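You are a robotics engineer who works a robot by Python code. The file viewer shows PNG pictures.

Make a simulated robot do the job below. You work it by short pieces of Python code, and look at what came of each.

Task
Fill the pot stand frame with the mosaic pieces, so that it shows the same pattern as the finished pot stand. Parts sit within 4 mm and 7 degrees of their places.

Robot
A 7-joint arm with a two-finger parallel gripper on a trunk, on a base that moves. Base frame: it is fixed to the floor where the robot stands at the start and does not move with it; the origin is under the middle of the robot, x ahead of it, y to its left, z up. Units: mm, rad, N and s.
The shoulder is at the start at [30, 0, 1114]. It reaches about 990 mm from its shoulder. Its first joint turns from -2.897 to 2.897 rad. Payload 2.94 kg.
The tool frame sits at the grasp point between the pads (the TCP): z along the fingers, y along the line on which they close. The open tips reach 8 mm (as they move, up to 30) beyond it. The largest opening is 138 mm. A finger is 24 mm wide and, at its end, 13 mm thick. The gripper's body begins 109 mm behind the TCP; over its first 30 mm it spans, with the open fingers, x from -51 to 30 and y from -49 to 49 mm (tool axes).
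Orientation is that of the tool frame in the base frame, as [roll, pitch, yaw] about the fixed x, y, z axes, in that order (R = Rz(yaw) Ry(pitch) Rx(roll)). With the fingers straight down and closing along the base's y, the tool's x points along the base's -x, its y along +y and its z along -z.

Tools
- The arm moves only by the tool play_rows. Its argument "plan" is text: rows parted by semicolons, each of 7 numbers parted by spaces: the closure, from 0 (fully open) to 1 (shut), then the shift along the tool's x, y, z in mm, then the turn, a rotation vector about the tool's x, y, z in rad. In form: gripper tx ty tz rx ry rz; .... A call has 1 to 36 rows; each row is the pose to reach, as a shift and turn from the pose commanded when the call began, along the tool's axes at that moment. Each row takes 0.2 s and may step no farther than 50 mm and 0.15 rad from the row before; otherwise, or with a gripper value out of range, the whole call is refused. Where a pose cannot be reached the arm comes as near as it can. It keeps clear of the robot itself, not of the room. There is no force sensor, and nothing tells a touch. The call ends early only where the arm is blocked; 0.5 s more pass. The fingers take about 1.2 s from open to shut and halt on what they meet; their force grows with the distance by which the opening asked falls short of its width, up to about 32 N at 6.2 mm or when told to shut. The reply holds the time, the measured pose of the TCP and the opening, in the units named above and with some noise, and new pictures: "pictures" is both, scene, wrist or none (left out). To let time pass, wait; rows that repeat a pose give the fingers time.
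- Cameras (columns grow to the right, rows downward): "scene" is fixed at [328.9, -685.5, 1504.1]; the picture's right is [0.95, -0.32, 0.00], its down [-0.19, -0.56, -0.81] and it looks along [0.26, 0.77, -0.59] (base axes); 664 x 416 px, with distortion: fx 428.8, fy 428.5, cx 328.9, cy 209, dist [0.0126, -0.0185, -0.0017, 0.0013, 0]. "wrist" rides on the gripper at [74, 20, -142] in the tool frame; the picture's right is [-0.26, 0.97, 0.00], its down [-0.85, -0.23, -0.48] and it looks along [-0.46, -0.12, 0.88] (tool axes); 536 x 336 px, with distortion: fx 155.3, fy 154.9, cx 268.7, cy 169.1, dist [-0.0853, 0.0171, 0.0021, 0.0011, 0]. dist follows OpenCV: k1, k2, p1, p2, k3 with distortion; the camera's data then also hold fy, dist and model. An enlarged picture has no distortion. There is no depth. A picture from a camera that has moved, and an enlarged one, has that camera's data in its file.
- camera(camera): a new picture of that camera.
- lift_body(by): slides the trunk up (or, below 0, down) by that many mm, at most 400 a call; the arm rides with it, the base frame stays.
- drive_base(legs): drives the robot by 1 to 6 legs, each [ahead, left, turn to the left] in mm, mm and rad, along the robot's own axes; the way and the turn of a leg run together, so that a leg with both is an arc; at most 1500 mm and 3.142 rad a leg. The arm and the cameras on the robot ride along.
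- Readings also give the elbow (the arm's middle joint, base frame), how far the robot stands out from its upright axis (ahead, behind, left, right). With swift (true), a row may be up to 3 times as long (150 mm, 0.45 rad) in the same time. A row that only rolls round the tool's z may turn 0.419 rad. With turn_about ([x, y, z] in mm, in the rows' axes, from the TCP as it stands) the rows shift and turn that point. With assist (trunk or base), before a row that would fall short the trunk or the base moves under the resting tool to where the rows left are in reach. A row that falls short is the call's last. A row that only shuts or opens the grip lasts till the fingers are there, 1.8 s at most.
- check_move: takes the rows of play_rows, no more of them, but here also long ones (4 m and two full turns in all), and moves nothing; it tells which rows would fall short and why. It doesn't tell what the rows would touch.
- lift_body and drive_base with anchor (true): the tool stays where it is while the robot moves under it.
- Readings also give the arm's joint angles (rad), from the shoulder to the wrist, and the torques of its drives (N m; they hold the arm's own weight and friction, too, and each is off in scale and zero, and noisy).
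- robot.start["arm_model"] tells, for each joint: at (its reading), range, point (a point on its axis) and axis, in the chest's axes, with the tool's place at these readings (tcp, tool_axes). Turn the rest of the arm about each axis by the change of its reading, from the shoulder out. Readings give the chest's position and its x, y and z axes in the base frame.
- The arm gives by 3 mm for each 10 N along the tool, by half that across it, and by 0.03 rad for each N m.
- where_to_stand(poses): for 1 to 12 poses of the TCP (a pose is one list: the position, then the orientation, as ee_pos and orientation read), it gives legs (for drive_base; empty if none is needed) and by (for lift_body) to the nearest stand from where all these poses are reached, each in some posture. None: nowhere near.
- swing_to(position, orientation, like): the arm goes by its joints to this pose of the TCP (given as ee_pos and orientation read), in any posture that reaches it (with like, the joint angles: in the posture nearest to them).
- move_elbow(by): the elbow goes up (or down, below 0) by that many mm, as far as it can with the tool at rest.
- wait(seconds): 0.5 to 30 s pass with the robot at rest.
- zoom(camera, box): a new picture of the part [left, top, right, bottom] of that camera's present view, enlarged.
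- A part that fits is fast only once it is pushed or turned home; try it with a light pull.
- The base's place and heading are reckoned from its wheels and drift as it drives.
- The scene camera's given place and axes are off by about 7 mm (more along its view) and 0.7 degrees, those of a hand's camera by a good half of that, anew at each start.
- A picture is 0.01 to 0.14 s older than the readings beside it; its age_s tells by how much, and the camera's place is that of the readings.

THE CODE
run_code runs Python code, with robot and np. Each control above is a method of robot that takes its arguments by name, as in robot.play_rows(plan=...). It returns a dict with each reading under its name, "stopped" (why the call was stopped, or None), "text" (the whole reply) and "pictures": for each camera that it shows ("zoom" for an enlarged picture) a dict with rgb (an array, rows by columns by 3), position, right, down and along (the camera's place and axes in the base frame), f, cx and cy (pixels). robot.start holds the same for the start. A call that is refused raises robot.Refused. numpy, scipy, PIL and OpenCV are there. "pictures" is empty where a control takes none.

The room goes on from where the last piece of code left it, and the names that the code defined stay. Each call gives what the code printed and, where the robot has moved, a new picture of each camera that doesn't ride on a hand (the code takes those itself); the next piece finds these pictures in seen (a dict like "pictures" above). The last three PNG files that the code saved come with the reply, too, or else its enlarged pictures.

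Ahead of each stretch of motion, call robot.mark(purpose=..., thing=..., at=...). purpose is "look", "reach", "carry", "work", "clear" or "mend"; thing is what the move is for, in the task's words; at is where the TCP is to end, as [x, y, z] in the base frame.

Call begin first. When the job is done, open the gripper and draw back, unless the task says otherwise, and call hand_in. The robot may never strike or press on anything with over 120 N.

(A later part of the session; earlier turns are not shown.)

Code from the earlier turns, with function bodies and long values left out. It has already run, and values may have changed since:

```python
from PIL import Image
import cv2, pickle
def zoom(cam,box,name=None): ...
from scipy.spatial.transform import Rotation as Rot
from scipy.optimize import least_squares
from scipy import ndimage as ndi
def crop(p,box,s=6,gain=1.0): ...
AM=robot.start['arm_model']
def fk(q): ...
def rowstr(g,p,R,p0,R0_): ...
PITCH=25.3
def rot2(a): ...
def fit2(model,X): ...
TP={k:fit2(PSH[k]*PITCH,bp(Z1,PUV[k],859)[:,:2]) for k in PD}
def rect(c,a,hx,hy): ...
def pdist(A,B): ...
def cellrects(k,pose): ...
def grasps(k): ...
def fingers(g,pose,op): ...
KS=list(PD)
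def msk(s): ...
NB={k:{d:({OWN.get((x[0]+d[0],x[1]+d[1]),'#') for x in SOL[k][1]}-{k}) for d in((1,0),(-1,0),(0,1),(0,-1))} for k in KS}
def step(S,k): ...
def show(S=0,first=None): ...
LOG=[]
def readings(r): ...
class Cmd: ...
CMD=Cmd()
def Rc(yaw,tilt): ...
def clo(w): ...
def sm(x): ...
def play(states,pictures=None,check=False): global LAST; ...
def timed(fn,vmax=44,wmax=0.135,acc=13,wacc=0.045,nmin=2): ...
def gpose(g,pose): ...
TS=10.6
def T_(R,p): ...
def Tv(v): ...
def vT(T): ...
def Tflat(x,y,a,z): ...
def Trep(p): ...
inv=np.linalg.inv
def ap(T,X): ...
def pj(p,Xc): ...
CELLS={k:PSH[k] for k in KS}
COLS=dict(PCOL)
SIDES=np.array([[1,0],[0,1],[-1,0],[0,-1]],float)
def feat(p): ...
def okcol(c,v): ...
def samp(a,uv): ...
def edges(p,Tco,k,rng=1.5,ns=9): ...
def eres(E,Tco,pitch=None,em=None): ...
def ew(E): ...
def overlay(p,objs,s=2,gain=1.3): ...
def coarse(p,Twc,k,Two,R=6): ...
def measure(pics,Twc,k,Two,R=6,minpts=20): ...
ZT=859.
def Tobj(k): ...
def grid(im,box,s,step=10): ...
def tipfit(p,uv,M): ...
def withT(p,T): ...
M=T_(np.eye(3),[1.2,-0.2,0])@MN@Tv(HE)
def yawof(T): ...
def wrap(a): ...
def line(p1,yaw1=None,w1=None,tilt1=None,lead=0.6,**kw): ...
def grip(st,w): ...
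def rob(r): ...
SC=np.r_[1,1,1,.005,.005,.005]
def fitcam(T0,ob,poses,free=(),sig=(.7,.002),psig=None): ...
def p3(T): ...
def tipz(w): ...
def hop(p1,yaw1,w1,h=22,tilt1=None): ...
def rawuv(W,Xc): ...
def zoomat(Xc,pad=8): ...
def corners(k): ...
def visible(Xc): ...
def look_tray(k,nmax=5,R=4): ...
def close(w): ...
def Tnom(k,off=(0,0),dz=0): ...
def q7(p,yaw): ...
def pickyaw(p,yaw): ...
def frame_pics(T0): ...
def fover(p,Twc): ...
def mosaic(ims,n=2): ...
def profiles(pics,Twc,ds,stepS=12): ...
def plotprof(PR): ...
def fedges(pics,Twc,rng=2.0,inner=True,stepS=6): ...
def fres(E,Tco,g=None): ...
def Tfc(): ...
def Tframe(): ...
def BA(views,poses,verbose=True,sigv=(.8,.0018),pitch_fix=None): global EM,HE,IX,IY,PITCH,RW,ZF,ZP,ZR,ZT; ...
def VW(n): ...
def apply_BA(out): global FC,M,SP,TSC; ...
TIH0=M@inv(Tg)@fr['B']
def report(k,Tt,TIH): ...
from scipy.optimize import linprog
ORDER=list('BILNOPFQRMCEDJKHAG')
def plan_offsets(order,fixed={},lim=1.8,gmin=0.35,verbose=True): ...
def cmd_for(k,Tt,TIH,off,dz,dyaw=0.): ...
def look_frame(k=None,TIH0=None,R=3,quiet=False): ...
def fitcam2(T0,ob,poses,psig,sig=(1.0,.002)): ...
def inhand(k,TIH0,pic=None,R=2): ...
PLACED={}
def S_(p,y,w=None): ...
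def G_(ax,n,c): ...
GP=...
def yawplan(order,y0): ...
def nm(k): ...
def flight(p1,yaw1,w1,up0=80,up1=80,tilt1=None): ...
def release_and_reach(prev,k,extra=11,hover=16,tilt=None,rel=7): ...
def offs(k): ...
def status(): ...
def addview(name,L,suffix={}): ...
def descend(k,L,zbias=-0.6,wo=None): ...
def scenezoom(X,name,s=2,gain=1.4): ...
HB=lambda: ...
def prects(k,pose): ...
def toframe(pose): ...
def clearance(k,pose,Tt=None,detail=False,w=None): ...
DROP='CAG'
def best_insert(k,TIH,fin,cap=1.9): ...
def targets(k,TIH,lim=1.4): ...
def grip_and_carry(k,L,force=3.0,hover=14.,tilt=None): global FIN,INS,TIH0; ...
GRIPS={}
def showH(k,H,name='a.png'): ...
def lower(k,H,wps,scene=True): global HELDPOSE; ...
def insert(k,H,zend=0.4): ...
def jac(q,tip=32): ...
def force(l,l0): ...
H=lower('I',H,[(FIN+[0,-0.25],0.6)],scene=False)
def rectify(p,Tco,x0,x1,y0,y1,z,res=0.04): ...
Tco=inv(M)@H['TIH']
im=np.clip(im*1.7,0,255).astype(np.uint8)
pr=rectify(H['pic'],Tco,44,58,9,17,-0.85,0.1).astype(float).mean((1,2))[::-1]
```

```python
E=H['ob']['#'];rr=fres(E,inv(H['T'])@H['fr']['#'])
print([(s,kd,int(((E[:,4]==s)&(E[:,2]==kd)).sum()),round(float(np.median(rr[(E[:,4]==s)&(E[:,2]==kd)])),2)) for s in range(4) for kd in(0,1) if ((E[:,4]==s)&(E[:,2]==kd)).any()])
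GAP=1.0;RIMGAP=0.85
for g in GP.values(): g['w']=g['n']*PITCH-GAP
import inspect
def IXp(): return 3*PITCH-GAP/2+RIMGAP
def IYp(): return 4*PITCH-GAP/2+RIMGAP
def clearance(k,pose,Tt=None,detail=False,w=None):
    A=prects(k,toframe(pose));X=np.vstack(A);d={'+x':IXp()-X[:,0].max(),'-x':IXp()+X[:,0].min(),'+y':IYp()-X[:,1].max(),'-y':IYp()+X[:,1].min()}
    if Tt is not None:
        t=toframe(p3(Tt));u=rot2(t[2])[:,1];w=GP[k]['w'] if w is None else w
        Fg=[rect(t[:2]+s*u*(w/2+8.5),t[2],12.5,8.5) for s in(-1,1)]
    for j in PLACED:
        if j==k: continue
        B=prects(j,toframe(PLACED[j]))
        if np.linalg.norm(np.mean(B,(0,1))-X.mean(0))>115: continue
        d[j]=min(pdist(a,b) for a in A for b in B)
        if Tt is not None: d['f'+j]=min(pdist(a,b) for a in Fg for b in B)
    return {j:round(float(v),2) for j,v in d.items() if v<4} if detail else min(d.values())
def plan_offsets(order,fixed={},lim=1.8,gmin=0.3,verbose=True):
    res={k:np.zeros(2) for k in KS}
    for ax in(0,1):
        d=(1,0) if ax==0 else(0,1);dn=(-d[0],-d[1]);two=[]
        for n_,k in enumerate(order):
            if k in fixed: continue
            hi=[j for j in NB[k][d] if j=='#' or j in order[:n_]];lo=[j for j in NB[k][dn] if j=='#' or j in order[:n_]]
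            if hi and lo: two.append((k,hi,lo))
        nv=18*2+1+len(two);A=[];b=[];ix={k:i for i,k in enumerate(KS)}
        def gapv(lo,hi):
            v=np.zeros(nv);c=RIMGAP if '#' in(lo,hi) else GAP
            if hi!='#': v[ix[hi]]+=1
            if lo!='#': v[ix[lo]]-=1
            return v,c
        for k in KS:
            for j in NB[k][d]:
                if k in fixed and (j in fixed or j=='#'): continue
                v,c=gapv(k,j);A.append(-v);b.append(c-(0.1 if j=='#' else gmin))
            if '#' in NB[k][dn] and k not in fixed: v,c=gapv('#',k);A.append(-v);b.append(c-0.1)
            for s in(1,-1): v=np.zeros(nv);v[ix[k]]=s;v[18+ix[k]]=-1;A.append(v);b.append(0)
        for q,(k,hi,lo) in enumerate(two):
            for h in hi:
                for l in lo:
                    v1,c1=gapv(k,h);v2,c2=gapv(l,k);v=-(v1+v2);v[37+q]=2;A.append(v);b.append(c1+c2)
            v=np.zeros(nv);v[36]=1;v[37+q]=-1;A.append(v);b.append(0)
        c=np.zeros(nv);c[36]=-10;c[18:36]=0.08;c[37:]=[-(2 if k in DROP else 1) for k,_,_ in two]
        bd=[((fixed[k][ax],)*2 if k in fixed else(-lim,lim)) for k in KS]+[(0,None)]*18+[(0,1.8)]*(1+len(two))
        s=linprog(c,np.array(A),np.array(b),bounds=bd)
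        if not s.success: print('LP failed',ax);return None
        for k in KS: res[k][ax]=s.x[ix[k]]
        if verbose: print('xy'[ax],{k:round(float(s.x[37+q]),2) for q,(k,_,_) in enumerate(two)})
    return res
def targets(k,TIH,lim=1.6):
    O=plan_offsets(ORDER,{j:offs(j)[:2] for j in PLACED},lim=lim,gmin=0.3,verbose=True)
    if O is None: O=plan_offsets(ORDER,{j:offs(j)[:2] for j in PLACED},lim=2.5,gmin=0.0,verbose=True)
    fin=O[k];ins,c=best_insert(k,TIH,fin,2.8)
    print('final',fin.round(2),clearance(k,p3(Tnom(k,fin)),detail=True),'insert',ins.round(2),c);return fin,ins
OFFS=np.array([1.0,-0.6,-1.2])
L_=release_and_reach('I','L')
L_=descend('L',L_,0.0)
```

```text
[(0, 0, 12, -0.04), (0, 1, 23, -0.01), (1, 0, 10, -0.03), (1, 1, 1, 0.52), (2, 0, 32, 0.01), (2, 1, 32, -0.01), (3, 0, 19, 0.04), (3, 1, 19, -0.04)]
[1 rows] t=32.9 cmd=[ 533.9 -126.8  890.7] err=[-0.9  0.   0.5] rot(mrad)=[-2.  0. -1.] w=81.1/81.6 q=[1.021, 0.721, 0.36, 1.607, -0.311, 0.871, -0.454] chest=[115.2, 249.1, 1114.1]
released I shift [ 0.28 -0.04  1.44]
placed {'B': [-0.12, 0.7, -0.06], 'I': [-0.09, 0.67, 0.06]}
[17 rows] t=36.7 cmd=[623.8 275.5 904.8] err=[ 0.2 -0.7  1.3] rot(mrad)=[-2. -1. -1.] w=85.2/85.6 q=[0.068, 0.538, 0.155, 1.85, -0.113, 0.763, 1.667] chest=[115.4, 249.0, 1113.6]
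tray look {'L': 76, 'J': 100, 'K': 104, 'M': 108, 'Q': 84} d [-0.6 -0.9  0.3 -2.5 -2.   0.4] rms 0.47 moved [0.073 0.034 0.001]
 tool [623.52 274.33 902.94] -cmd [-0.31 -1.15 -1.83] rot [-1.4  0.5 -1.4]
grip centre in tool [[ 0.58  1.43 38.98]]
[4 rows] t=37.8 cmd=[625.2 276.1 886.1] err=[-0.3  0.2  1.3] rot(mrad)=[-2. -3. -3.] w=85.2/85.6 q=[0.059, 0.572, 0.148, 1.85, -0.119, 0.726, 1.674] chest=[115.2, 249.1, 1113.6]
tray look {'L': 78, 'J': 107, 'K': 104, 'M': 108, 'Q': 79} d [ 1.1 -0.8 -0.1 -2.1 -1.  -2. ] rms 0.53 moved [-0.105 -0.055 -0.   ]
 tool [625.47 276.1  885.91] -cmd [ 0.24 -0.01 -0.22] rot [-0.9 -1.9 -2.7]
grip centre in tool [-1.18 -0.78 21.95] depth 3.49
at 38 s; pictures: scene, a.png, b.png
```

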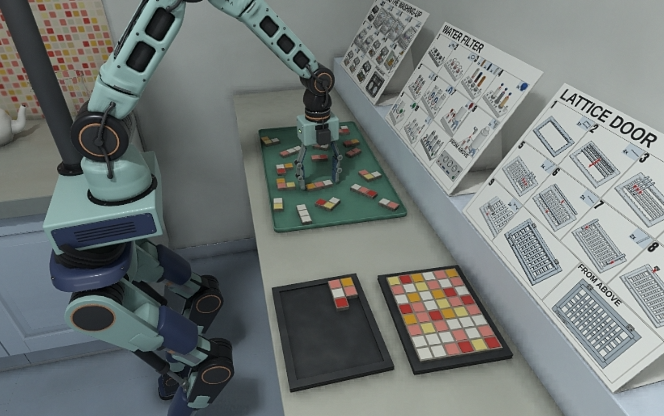

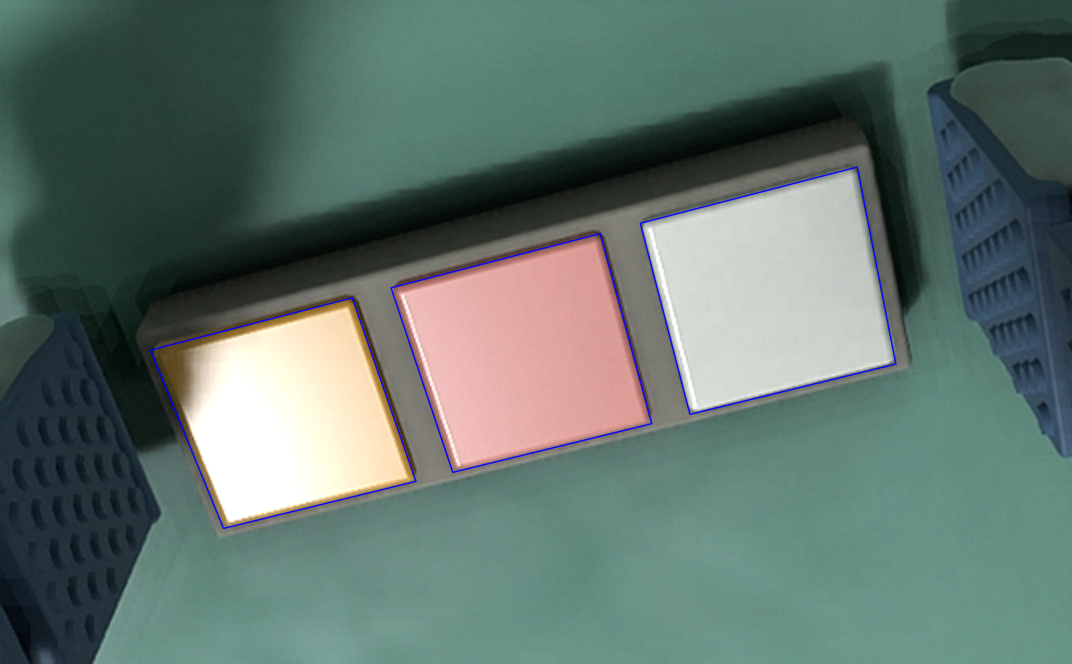

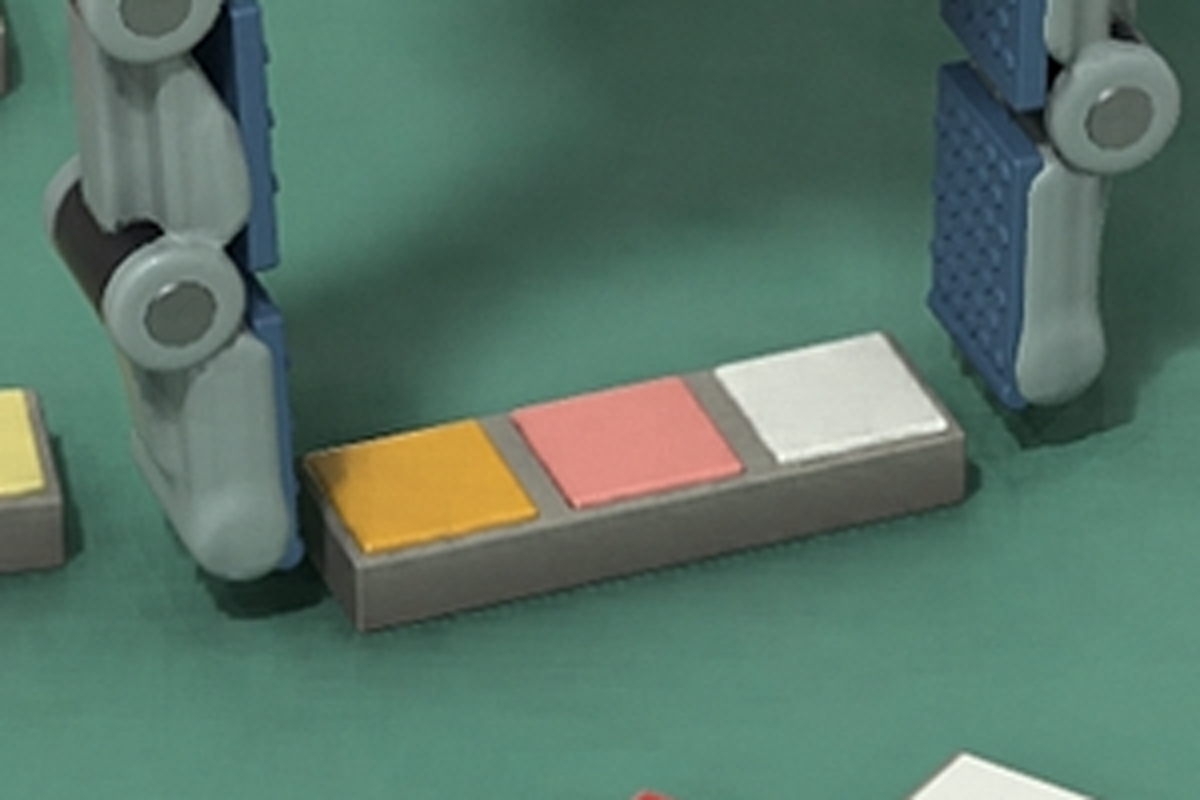

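```python
OFFS2=np.array([0.6,-0.8,-0.8])
H=grip_and_carry('L',L_)
```

```text
[1 rows] t=38.5 cmd=[624.5 274.9 884.5] err=[ 1.1 -0.4  1.8] rot(mrad)=[ 0. -3. -3.] w=79.3/79.6 q=[0.063, 0.576, 0.147, 1.85, -0.12, 0.721, 1.669] chest=[115.2, 249.1, 1113.6]
[1 rows] t=39.2 cmd=[624.5 274.9 884.5] err=[ 1.  -0.4  1.9] rot(mrad)=[-2. -3. -3.] w=75.0/71.6 q=[0.063, 0.576, 0.147, 1.85, -0.12, 0.721, 1.669] chest=[115.2, 249.1, 1113.6]
tray look {'L': 82, 'J': 101, 'K': 105, 'M': 107, 'N': 79} d [ 0.   0.6 -0.9 -2.7 -2.1 -1.2] rms 0.47 moved [ 0.832 -0.068 -0.004]
 tool [625.73 273.65 883.92] -cmd [ 1.22 -1.25 -0.6 ] rot [-1.3 -1.2 -3.2]
gripped: centre [ 1.07 -0.05 19.96] depth 5.48 width 75.0
x {'Q': 1.75, 'R': 1.8, 'M': 0.97, 'C': 0.97, 'D': 1.58, 'J': 1.58, 'H': 1.33, 'A': 1.38, 'G': 1.38}
y {'F': 1.07, 'C': 1.8, 'E': 1.07, 'K': 1.58, 'A': 1.07, 'G': 1.8}
final [ 0.61 -0.  ] {'+y': 0.85, 'I': 0.26} insert [-1.9  -1.92] {'+y': 2.77, 'I': 2.77, 'fI': 3.82}
[17 rows] t=42.9 cmd=[ 508.8 -127.3  903. ] err=[ 0.6 -0.2  1.4] rot(mrad)=[-0.  3. -8.] w=75.0/71.6 q=[1.045, 0.658, 0.333, 1.67, -0.269, 0.859, -0.51] chest=[115.2, 249.1, 1113.9]
frame look {'#': 157, 'S': 333, 'B': 72, 'I': 54} d [-0.4  0.5  0.3 -1.1  0.1  0. ] rms 0.3 moved {'B': [-0.23, 0.08, -0.7]}
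 tool [ 509.9  -127.8   902.57] -cmd [ 1.14 -0.48 -0.46] rot [ 0.8  1.6 -6.8]
in hand 95 change [  0.02   0.08  -0.16 -18.35  -3.66   5.97] rms 0.6
piece vs place [-1.54 -1.55 14.56] rot mrad [  3.2 -15.3  -0.9]
at 43 s; pictures: scene, a.png
```

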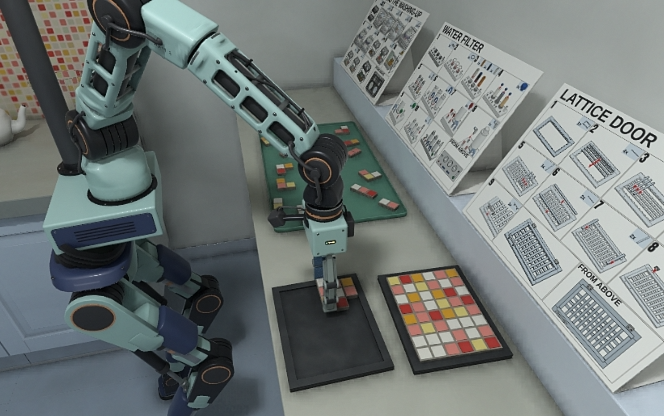

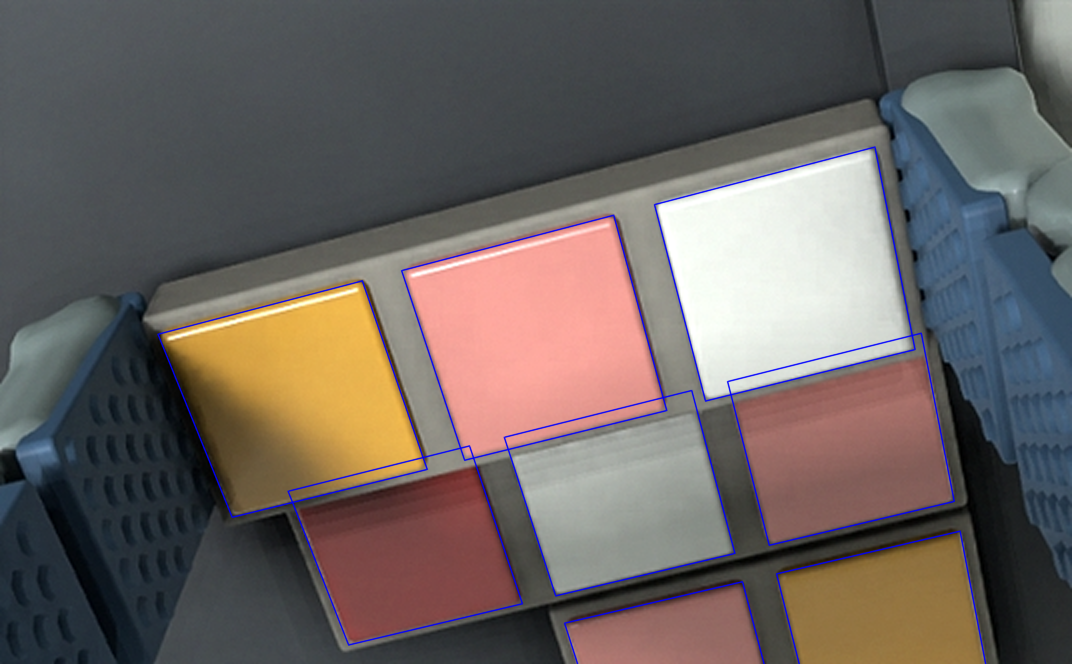

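```python
H=lower('L',H,[((-1.9,-1.8),12.3),((-1.9,-1.8),8.5),((-1.7,-1.6),4.5),((-1.2,-1.1),2.2),((-0.8,-0.7),1.4)],scene=False)
```

```text
[5 rows] t=44.4 cmd=[ 509.6 -126.5  890.3] err=[-2.5 -0.5 -0.1] rot(mrad)=[ 1. -0.  0.] w=75.0/71.6 q=[1.04, 0.677, 0.326, 1.679, -0.278, 0.831, -0.51] chest=[115.2, 249.0, 1113.9]
frame look {'#': 153, 'B': 72, 'I': 79} d [ 0.7 -0.  -0.5  0.8  1.1 -1. ] rms 0.37 moved {}
 tool [ 509.76 -127.06  889.07] -cmd [ 0.18 -0.52 -1.18] rot [0.5 0.9 0.9]
in hand 95 change [  0.02   0.07  -0.19 -15.85  -4.07   5.98] rms 0.58
piece vs place [-1.72 -0.82  1.02] rot mrad [  3.4 -13.6   7.7]
asked [-0.8 -0.7] 1.4 got [-1.72 -0.82  0.64] gaps {'+y': 1.58, 'I': 2.39, 'fI': 3.45} torque [-0.37, -17.08, 2.42, -5.9]
at 44 s; pictures: scene, a.png
```

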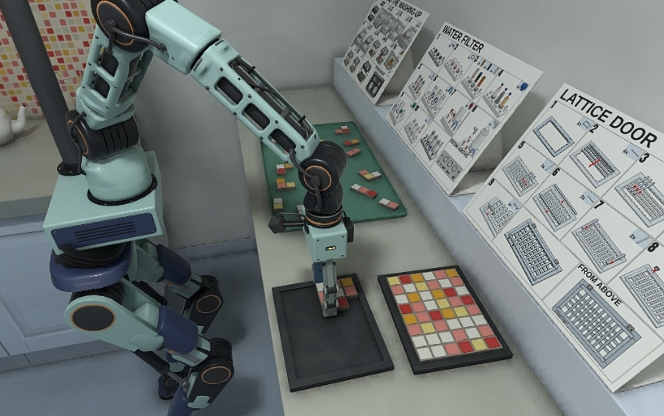

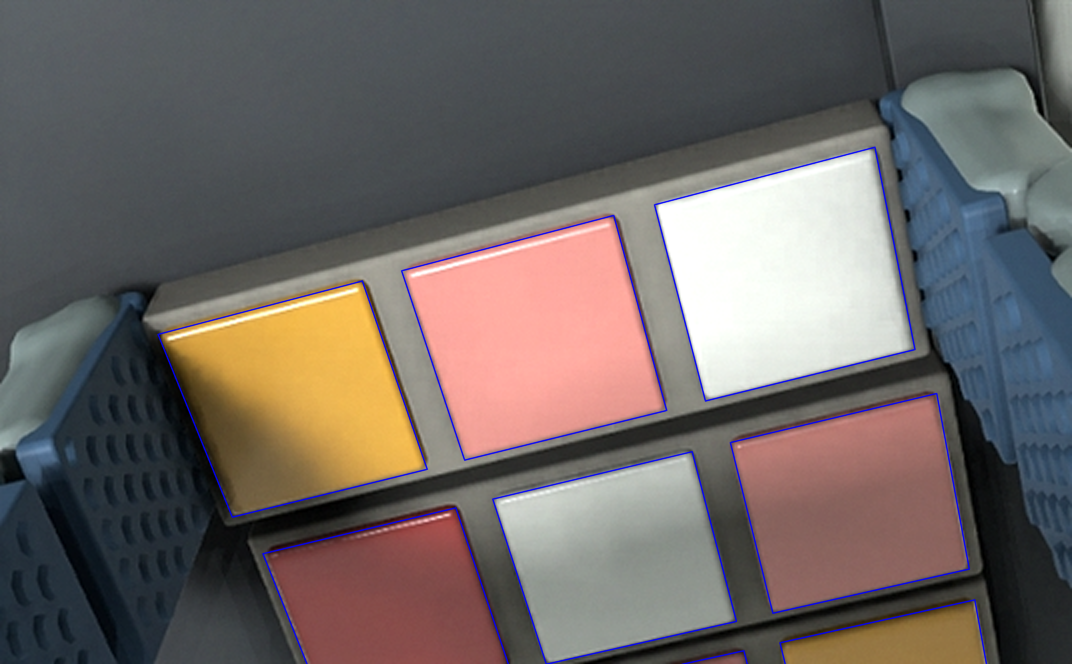

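```python
H=lower('L',H,[((0.3,0.4),0.5)],scene=False)
```

```text
[1 rows] t=44.8 cmd=[ 511.7 -125.5  890.1] err=[-0.3 -1.6  0.6] rot(mrad)=[4. 3. 1.] w=75.0/71.6 q=[1.035, 0.682, 0.325, 1.672, -0.276, 0.836, -0.501] chest=[115.0, 249.1, 1113.9]
frame look {'#': 155, 'B': 72, 'I': 77} d [ 0.8 -0.4 -0.7 -0.3  0.7 -0.3] rms 0.38 moved {}
 tool [ 511.96 -126.8   888.97] -cmd [ 0.27 -1.31 -1.13] rot [2.6 1.6 0.5]
in hand 95 change [  0.02   0.07  -0.18 -13.88  -4.12   6.23] rms 0.58
piece vs place [ 0.43 -0.34  0.94] rot mrad [  5.4 -10.7  -0.1]
asked [0.3 0.4] 0.5 got [ 0.43 -0.34  0.56] gaps {'+y': 1.18, 'I': 0.43, 'fI': 1.2} torque [-0.64, -16.01, 2.6, -5.53]
at 45 s; pictures: scene, a.png
```

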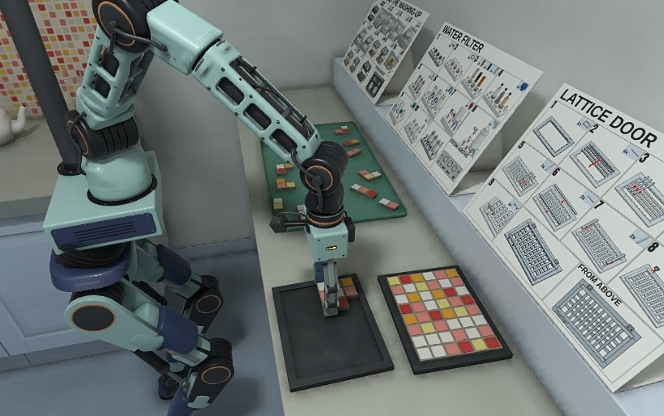

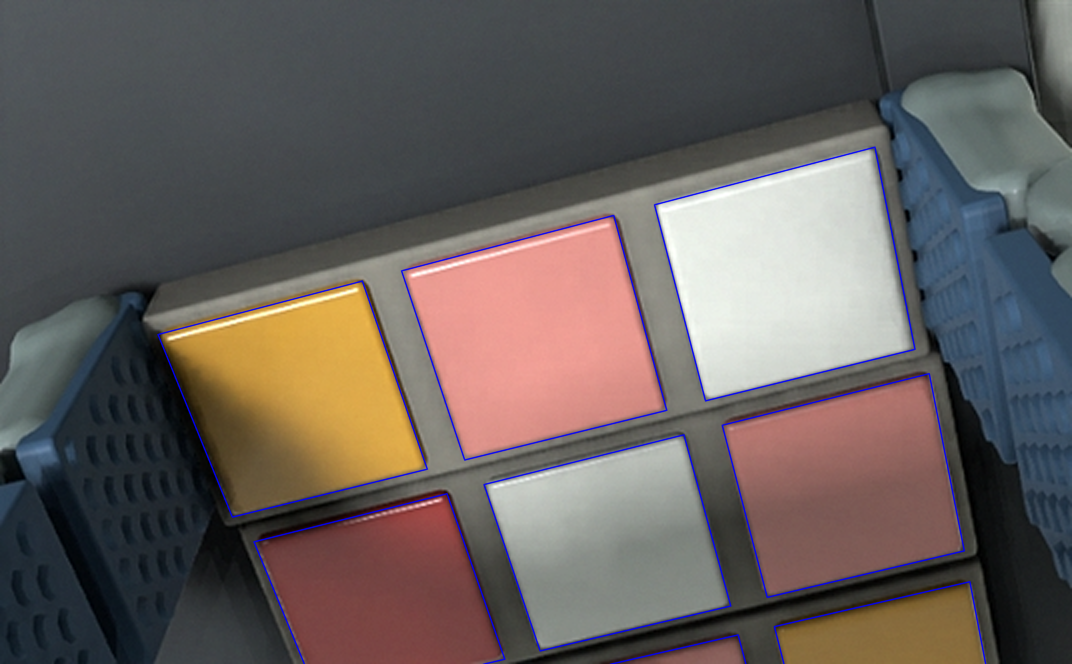

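```python
DEPTH=4.9
OFFS=np.array([0.4,-0.7,-1.0])
def descend(k,L,wo=None,blend=0.6):
    g=GP[k];c,y=gpose(g,TP[k]);Tt=L['Tt'];a=wrap(2*(y-yawof(Tt)))/2
    des=np.r_[c,ZT-DEPTH]-Tt[:3,2]*tipz(g['w'])
    p1=des-(blend*OFFS+(1-blend)*(Tt[:3,3]-CMD.p))
    robot.mark(purpose='reach',thing=nm(k),at=p1.tolist())
    play(line(p1,CMD.yaw+a,wo,acc=7));L=look_tray(k);TP[k]=p3(L['Tp'])
    gc=ap(inv(L['Tt'])@L['Tp'],np.r_[g['c'],0])[0];print('grip centre in tool',gc.round(2),'depth',round(tipz(g['w'])-gc[2],2))
    Image.fromarray(overlay(L['pics'][k],[(k,inv(L['T'])@L['Tp'])],2,1.4)).save('a.png')
    L['scene']=scenezoom(L['Tt'][:3,3]-[0,0,20],'b.png')
    return L
L_=release_and_reach('L','N',extra=12)
L_=descend('N',L_)
```

```text
[1 rows] t=45.4 cmd=[ 511.7 -125.5  890.1] err=[ 1.3 -0.9 -0.8] rot(mrad)=[6. 2. 2.] w=81.2/81.6 q=[1.037, 0.684, 0.325, 1.672, -0.274, 0.834, -0.503] chest=[115.2, 249.1, 1113.9]
released L shift [-0.05  0.15 -0.92]
placed {'B': [-0.12, 0.7, -0.06], 'I': [-0.09, 0.67, 0.06], 'L': [0.38, -0.19, -0.06]}
[15 rows] t=48.8 cmd=[730.7 206.9 909.1] err=[ 0.7 -0.2  2.1] rot(mrad)=[ 2.  1. -1.] w=35.6/36.2 q=[0.202, 0.785, 0.208, 1.379, -0.173, 0.997, 1.018] chest=[116.1, 248.4, 1113.4]
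tray look {'N': 99, 'M': 84, 'R': 72, 'P': 99} d [ 0.6 -1.1  0.2  0.7 -3.7 -0.6] rms 0.53 moved [ 0.389  0.184 -0.006]
 tool [732.03 205.76 908.06] -cmd [ 1.37 -1.12 -1.05] rot [ 2.5  2.8 -2.1]
grip centre in tool [[ 0.66 -0.25 44.1 ]]
[4 rows] t=50.1 cmd=[730.6 207.1 888. ] err=[ 1.  -1.3  1.2] rot(mrad)=[1. 1. 3.] w=35.6/36.2 q=[0.199, 0.815, 0.199, 1.391, -0.176, 0.953, 1.018] chest=[116.1, 248.4, 1113.4]
tray look {'N': 75, 'M': 69, 'R': 72, 'P': 82} d [-0.1 -0.2 -0.7 -0.8 -0.9 -0.3] rms 0.43 moved [-0.109 -0.06  -0.   ]
 tool [731.42 205.26 886.97] -cmd [ 0.8  -1.81 -1.01] rot [ 3.1 -0.9  2.5]
grip centre in tool [ 0.86  0.31 23.01] depth 4.89
at 50 s; pictures: scene, a.png, b.png
```

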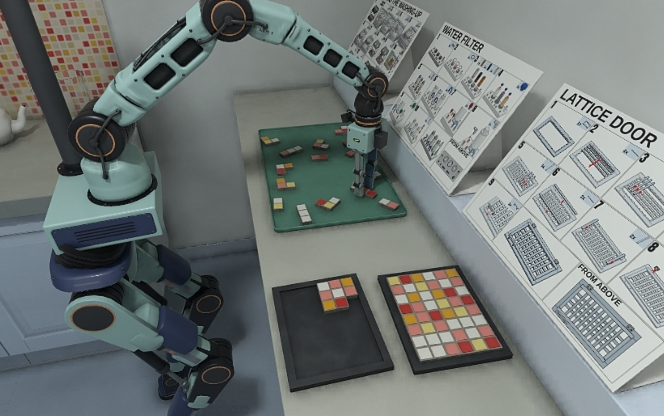

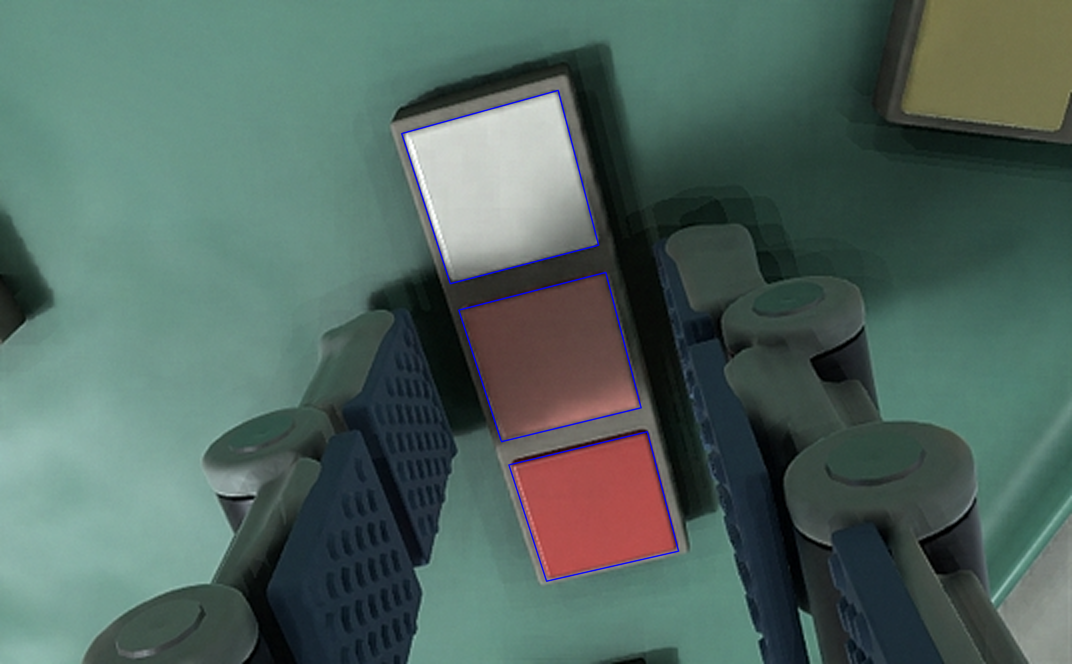

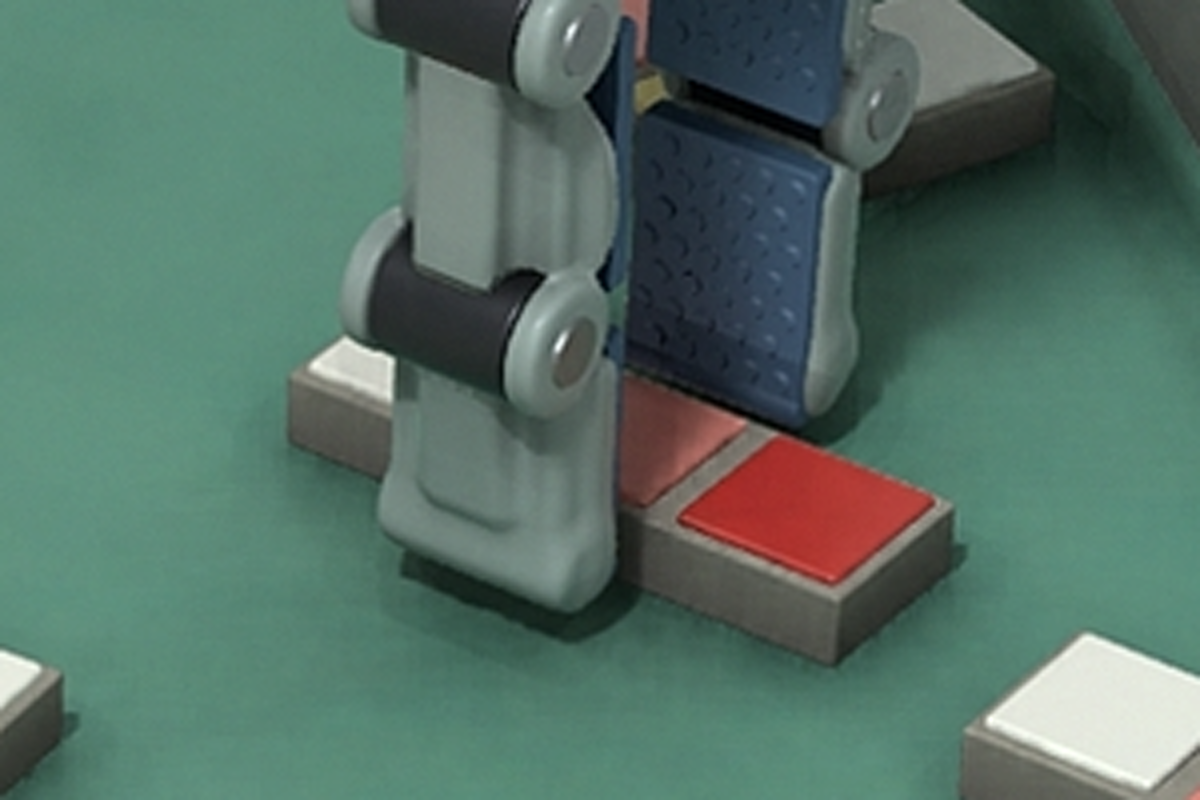

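```python
H=grip_and_carry('N',L_,hover=11)
```

```text
[1 rows] t=50.9 cmd=[730.6 207.1 888. ] err=[ 0.2 -0.3  1.4] rot(mrad)=[2. 1. 4.] w=24.9/21.2 q=[0.197, 0.817, 0.199, 1.389, -0.176, 0.955, 1.019] chest=[116.1, 248.4, 1113.4]
tray look {'N': 70, 'M': 87, 'R': 72, 'P': 90} d [ 0.4 -1.  -0.8 -0.3 -0.7  0.1] rms 0.48 moved [-0.251  0.443  0.015]
 tool [732.01 205.78 886.64] -cmd [ 1.38 -1.3  -1.34] rot [2.8 1.  2.1]
gripped: centre [ 1.24 -0.01 22.68] depth 5.22 width 24.9
x {'Q': 1.75, 'R': 1.8, 'M': 0.97, 'C': 0.97, 'D': 1.47, 'J': 1.47, 'H': 1.33, 'A': 1.38, 'G': 1.38}
y {'F': 1.07, 'C': 1.8, 'E': 1.07, 'K': 1.58, 'A': 1.07, 'G': 1.8}
final [ 0.75 -0.23] {'+x': 0.1, '-y': 0.62} insert [-1.91  1.91] {'+x': 2.76, '-y': 2.76}
[17 rows] t=54.8 cmd=[ 549.5 -254.8  902.7] err=[-2.3 -0.8  2. ] rot(mrad)=[-3. -0. -2.] w=24.9/21.2 q=[0.901, 0.955, 0.007, 1.056, -0.007, 1.127, 0.775] chest=[116.1, 248.4, 1113.8]
frame look {'#': 80, 'S': 970, 'I': 83, 'L': 90} d [ 1.1 -0.2 -0.6 -0.6 -0.9 -1.8] rms 0.33 moved {'I': [0.11, -0.24, -2.67], 'L': [-0.08, -0.28, -3.86]}
 tool [ 548.67 -256.73  902.95] -cmd [-0.83 -1.89  0.2 ] rot [-4.6 -2.  -0.7]
in hand 40 change [-0.02  0.13 -0.   -0.54  1.62 -5.03] rms 0.54
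piece vs place [-3.07  0.56 12.37] rot mrad [-5.7 -1.1 -5.8]
at 55 s; pictures: scene, a.png
```

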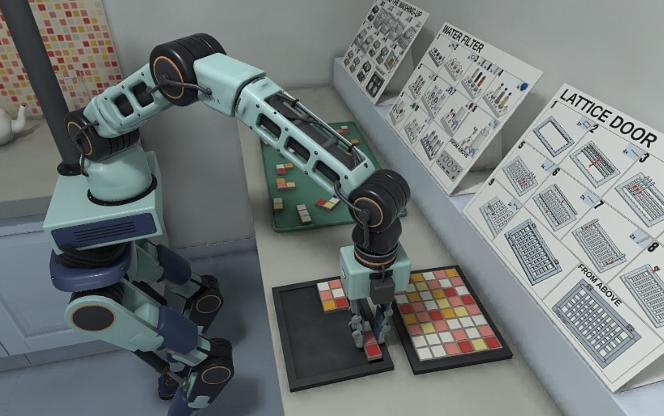

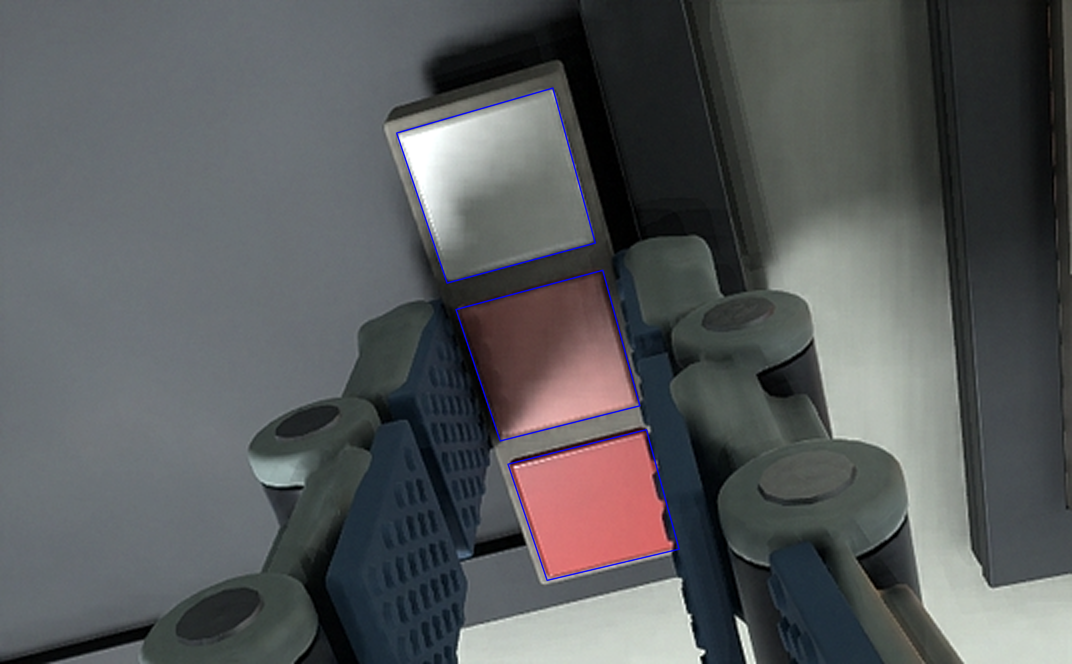

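```python
def okcol(c,v):
    r,g,b=(v+1).T;gr=g/r;br=b/r
    return {'R':(gr<0.6)&(r>30),'P':(gr>0.5)&(gr<0.85)&(b/g>0.78)&(r>40),'O':(gr>0.55)&(gr<0.92)&(br<0.66),'Y':(gr>0.84)&(gr<1.12)&(br<0.8)&(r>45),'W':(gr>0.92)&(gr<1.14)&(br>0.86)&(br<1.18)&(r>55)}[c]
def edges(p,Tco,k,rng=1.5,ns=9):
    F=feat(p);H,Wd=p['rgb'].shape[:2];out=[];cam=inv(Tco)[:3,3]
    ts=np.linspace(-8,8,ns);step=0.08;ds=np.arange(-rng-1.0,rng+1.0+1e-6,step)
    for (ci,cj),col in zip(CELLS[k],COLS[k]):
        c=np.array([ci,cj])*PITCH;cc=ap(Tco,np.r_[c,0])
        if cc[0,2]<50: continue
        u=pj(p,cc)[0]
        if not(-60<u[0]<Wd+60 and -60<u[1]<H+60): continue
        for si,n in enumerate(SIDES):
            t=np.array([-n[1],n[0]]);X=c+ts[:,None,None]*t+(TS+ds)[None,:,None]*n
            X=np.concatenate([X,np.zeros(X.shape[:2]+(1,))],-1);Xc=X@Tco[:3,:3].T+Tco[:3,3];uv=pj(p,Xc)
            ins=(uv.min((1,2))>2)&(uv[...,0].max(1)<Wd-3)&(uv[...,1].max(1)<H-3)
            if not ins.any(): continue
            f=samp(F[col],uv);mpp=step*(len(ds)-1)/np.linalg.norm(uv[ns//2,-1]-uv[ns//2,0])
            rgb=np.stack([samp(F['im'][...,q],uv) for q in range(3)],-1)
            g=-ndi.gaussian_filter1d(f,max(0.12,0.5*mpp)/step,axis=1,order=1,mode='nearest')
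            m=int(1.0/step);near=float((cam[:2]-c-n*TS)@n/cam[2])
            for a in np.nonzero(ins)[0]:
                i=m+np.argmax(g[a,m:-m])
                if i<=m or i>=len(ds)-m-1: continue
                j1=min(len(ds)-1,i+int(0.7/step))
                if f[a,i-m]-f[a,j1]<(10 if col!='W' else max(15,0.22*f[a,i-m])): continue
                if not okcol(col,rgb[a,i-m][None])[0]: continue
                vo=rgb[a,j1];bad=int(vo[2]>vo[0]*1.12+2 or vo[1]>vo[0]*1.12+2)
                y0,y1,y2=g[a,i-1:i+2];d=0.5*(y0-y2)/(y0-2*y1+y2-1e-9)
                xc=Xc[a,i]+d*(Xc[a,i+1]-Xc[a,i])
                out.append((xc[0]/xc[2],xc[1]/xc[2],ci,cj,si,near,'RPOYW'.index(col),mpp,bad))
    return np.array(out).reshape(-1,9)
def inhand(k,TIH0,pic=None,R=2):
    p=pic or zoomat(ap(inv(M)@TIH0,corners(k)))
    E=measure([p],M,k,TIH0,R);c=np.r_[CELLS[k].mean(0)*PITCH,0];C=T_(np.eye(3),c)
    def P(x): return TIH0@C@Tv(x*SC)@inv(C)
    s=least_squares(lambda x:np.r_[rob(x[:3]/[2,2,.1]),x[3:]*.005/[.003,.003,.03],rob(eres(E,inv(M)@P(x))*ew(E))],np.zeros(6));T=P(s.x)
    print('in hand',len(E),'change',(s.x*SC*[1,1,1,1e3,1e3,1e3]).round(2),'rms',np.sqrt((s.fun**2).mean()).round(2),'yaw',round(wrap(4*yawof(T))/4*1e3,1))
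    return T,p
print({k:round(wrap(4*yawof(inv(L['Tt'])@L['Tp']))/4*1e3,1) for k,L in GRIPS.items()})
H=look_frame('N',TIH0)
H=lower('N',H,[((-1.9,1.9),9.3),((-1.9,1.9),5.5),((-1.3,1.4),2.8),((-0.6,0.8),1.4)],scene=False)
```

```text
{'I': np.float64(1.9), 'L': np.float64(2.5), 'N': np.float64(-10.5)}
frame look {'#': 80, 'S': 998, 'I': 83, 'L': 100} d [ 1.1 -0.3 -0.6 -0.7 -0.7 -1.7] rms 0.33 moved {'I': [0.14, -0.26, -2.86], 'L': [-0.04, -0.33, -3.88]}
 tool [ 548.67 -256.73  902.92] -cmd [-0.83 -1.88  0.17] rot [-4.8 -2.2 -0.8]
in hand 85 change [-0.03  0.17  0.01 -1.17  1.72 -8.61] rms 0.61 yaw -1.9
piece vs place [-3.02  0.57 12.34] rot mrad [-5.8 -0.7 -9.4]
[4 rows] t=55.8 cmd=[ 551.9 -254.8  892.2] err=[-1.4  1.   1.2] rot(mrad)=[-3. -1. -1.] w=24.9/21.2 q=[0.897, 0.972, 0.009, 1.056, -0.009, 1.112, 0.771] chest=[116.2, 248.4, 1113.8]
frame look {'#': 78, 'S': 990} d [ 0.8 -0.8 -0.1 -2.4  0.3 -1.6] rms 0.33 moved {}
 tool [ 551.21 -255.55  891.85] -cmd [-0.73 -0.72 -0.34] rot [-3.2 -1.2 -1.3]
in hand 87 change [-0.01  0.15 -0.   -1.03  2.04 -7.48] rms 0.52 yaw -3.0
piece vs place [-0.65  1.98  1.27] rot mrad [-4.   0.3  0.6]
asked [-0.6  0.8] 1.4 got [-0.65  1.98  0.89] gaps {'+x': 1.48, '-y': 2.82} torque [-0.37, -21.25, 0.07, -7.38]
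at 56 s; pictures: scene, a.png
```

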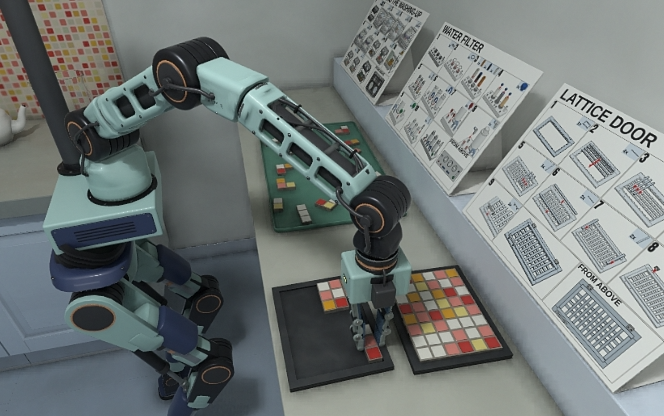

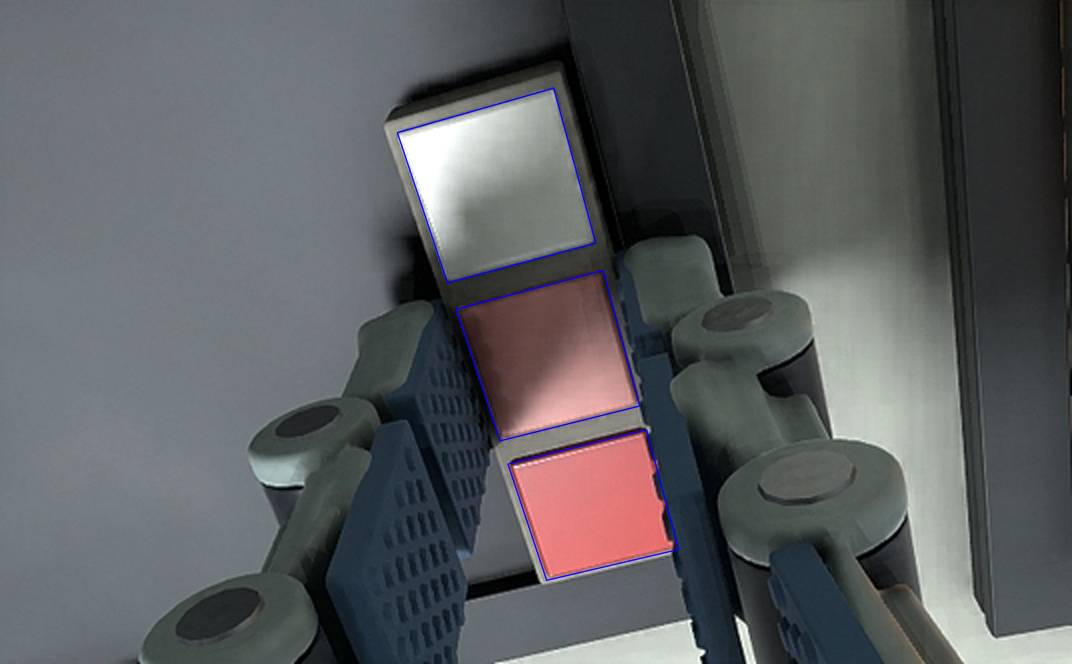

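```python
H=lower('N',H,[((0.6,-0.45),0.5)],scene=False)
```

```text
[1 rows] t=56.3 cmd=[ 553.  -257.4  891.8] err=[-1.8 -0.5  1.2] rot(mrad)=[-1. -1. -1.] w=24.9/21.2 q=[0.899, 0.981, 0.009, 1.038, -0.007, 1.121, 0.77] chest=[116.1, 248.4, 1113.8]
frame look {'#': 77, 'S': 995} d [ 0.3 -1.7 -0.8 -2.5 -0.5 -1.5] rms 0.33 moved {}
 tool [ 552.09 -258.12  891.91] -cmd [-0.88 -0.76  0.11] rot [-3.  -1.8 -0.5]
in hand 85 change [-0.01  0.14 -0.01 -0.99  2.28 -7.7 ] rms 0.57 yaw -2.8
piece vs place [ 0.45 -0.5   1.32] rot mrad [-3.5 -0.3  0.5]
asked [ 0.6  -0.45] 0.5 got [ 0.45 -0.5   0.95] gaps {'+x': 0.38, '-y': 0.34} torque [0.57, -21.4, 0.27, -7.89]
at 56 s; pictures: scene, a.png
```

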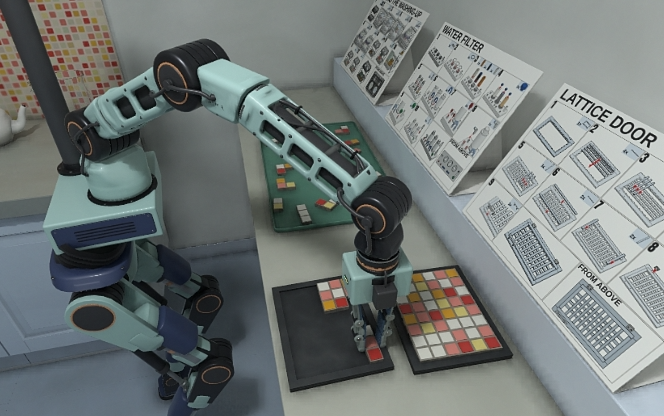

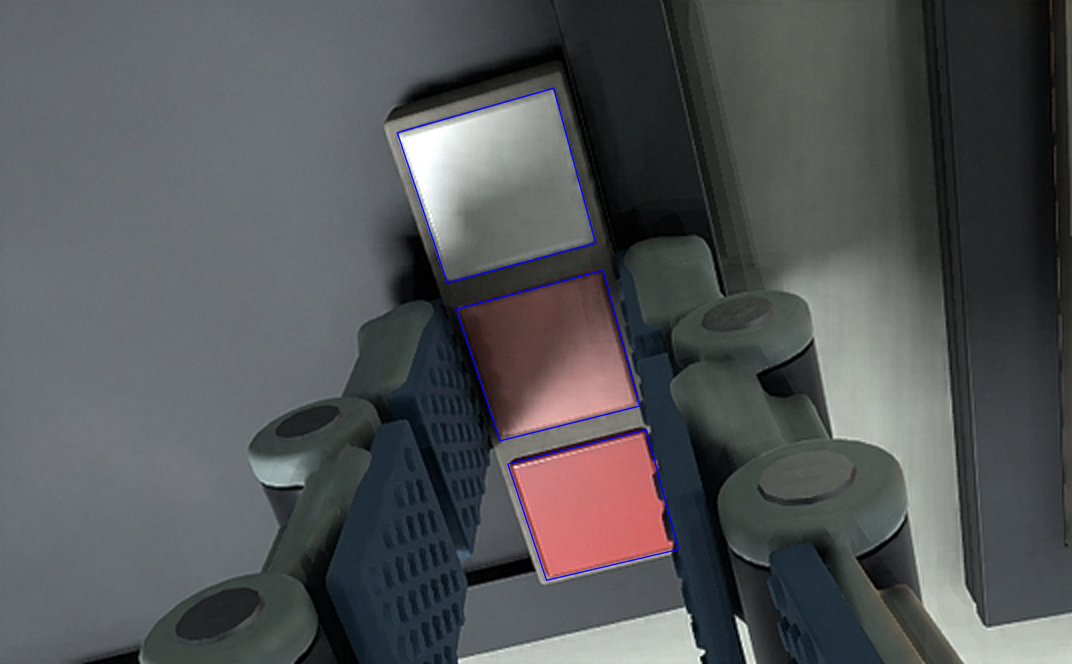

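```python
L_=release_and_reach('N','O',extra=10)
Vo=zoom('wrist',[205,100,335,182]);Image.fromarray(crop(Vo,[0,0,536,332],2,1.4)).save('b.png')
Vos=scenezoom(np.r_[TP['O'][:2]-[0,10],ZT],'c.png')
```

```text
[1 rows] t=57.1 cmd=[ 553.  -257.4  891.8] err=[-1.7 -0.7  1.1] rot(mrad)=[-1. -1. -1.] w=30.8/31.2 q=[0.899, 0.981, 0.007, 1.037, -0.007, 1.121, 0.77] chest=[116.1, 248.4, 1113.8]
released N shift [ 0.08 -0.16 -0.34]
placed {'B': [-0.12, 0.7, -0.06], 'I': [-0.09, 0.67, 0.06], 'L': [0.38, -0.19, -0.06], 'N': [0.53, -0.65, 0.01]}
[17 rows] t=60.8 cmd=[498.8 219.8 908.1] err=[ 0.3 -0.3  1.7] rot(mrad)=[-0. -3.  1.] w=58.4/59.4 q=[0.478, 0.293, 0.436, 2.278, -0.216, 0.604, 0.326] chest=[116.0, 248.4, 1113.9]
tray look {'O': 72, 'K': 99, 'P': 76, 'J': 108, 'Q': 108} d [ 0.8 -0.5 -1.1 -2.2 -1.  -1. ] rms 0.43 moved [0.177 0.106 0.   ]
 tool [499.39 219.55 907.61] -cmd [ 0.6  -0.25 -0.52] rot [ 0.2 -3.5  0.2]
grip centre in tool [[ 0.1  -0.38 43.64]]
at 61 s; pictures: scene, a.png, b.png, c.png
```

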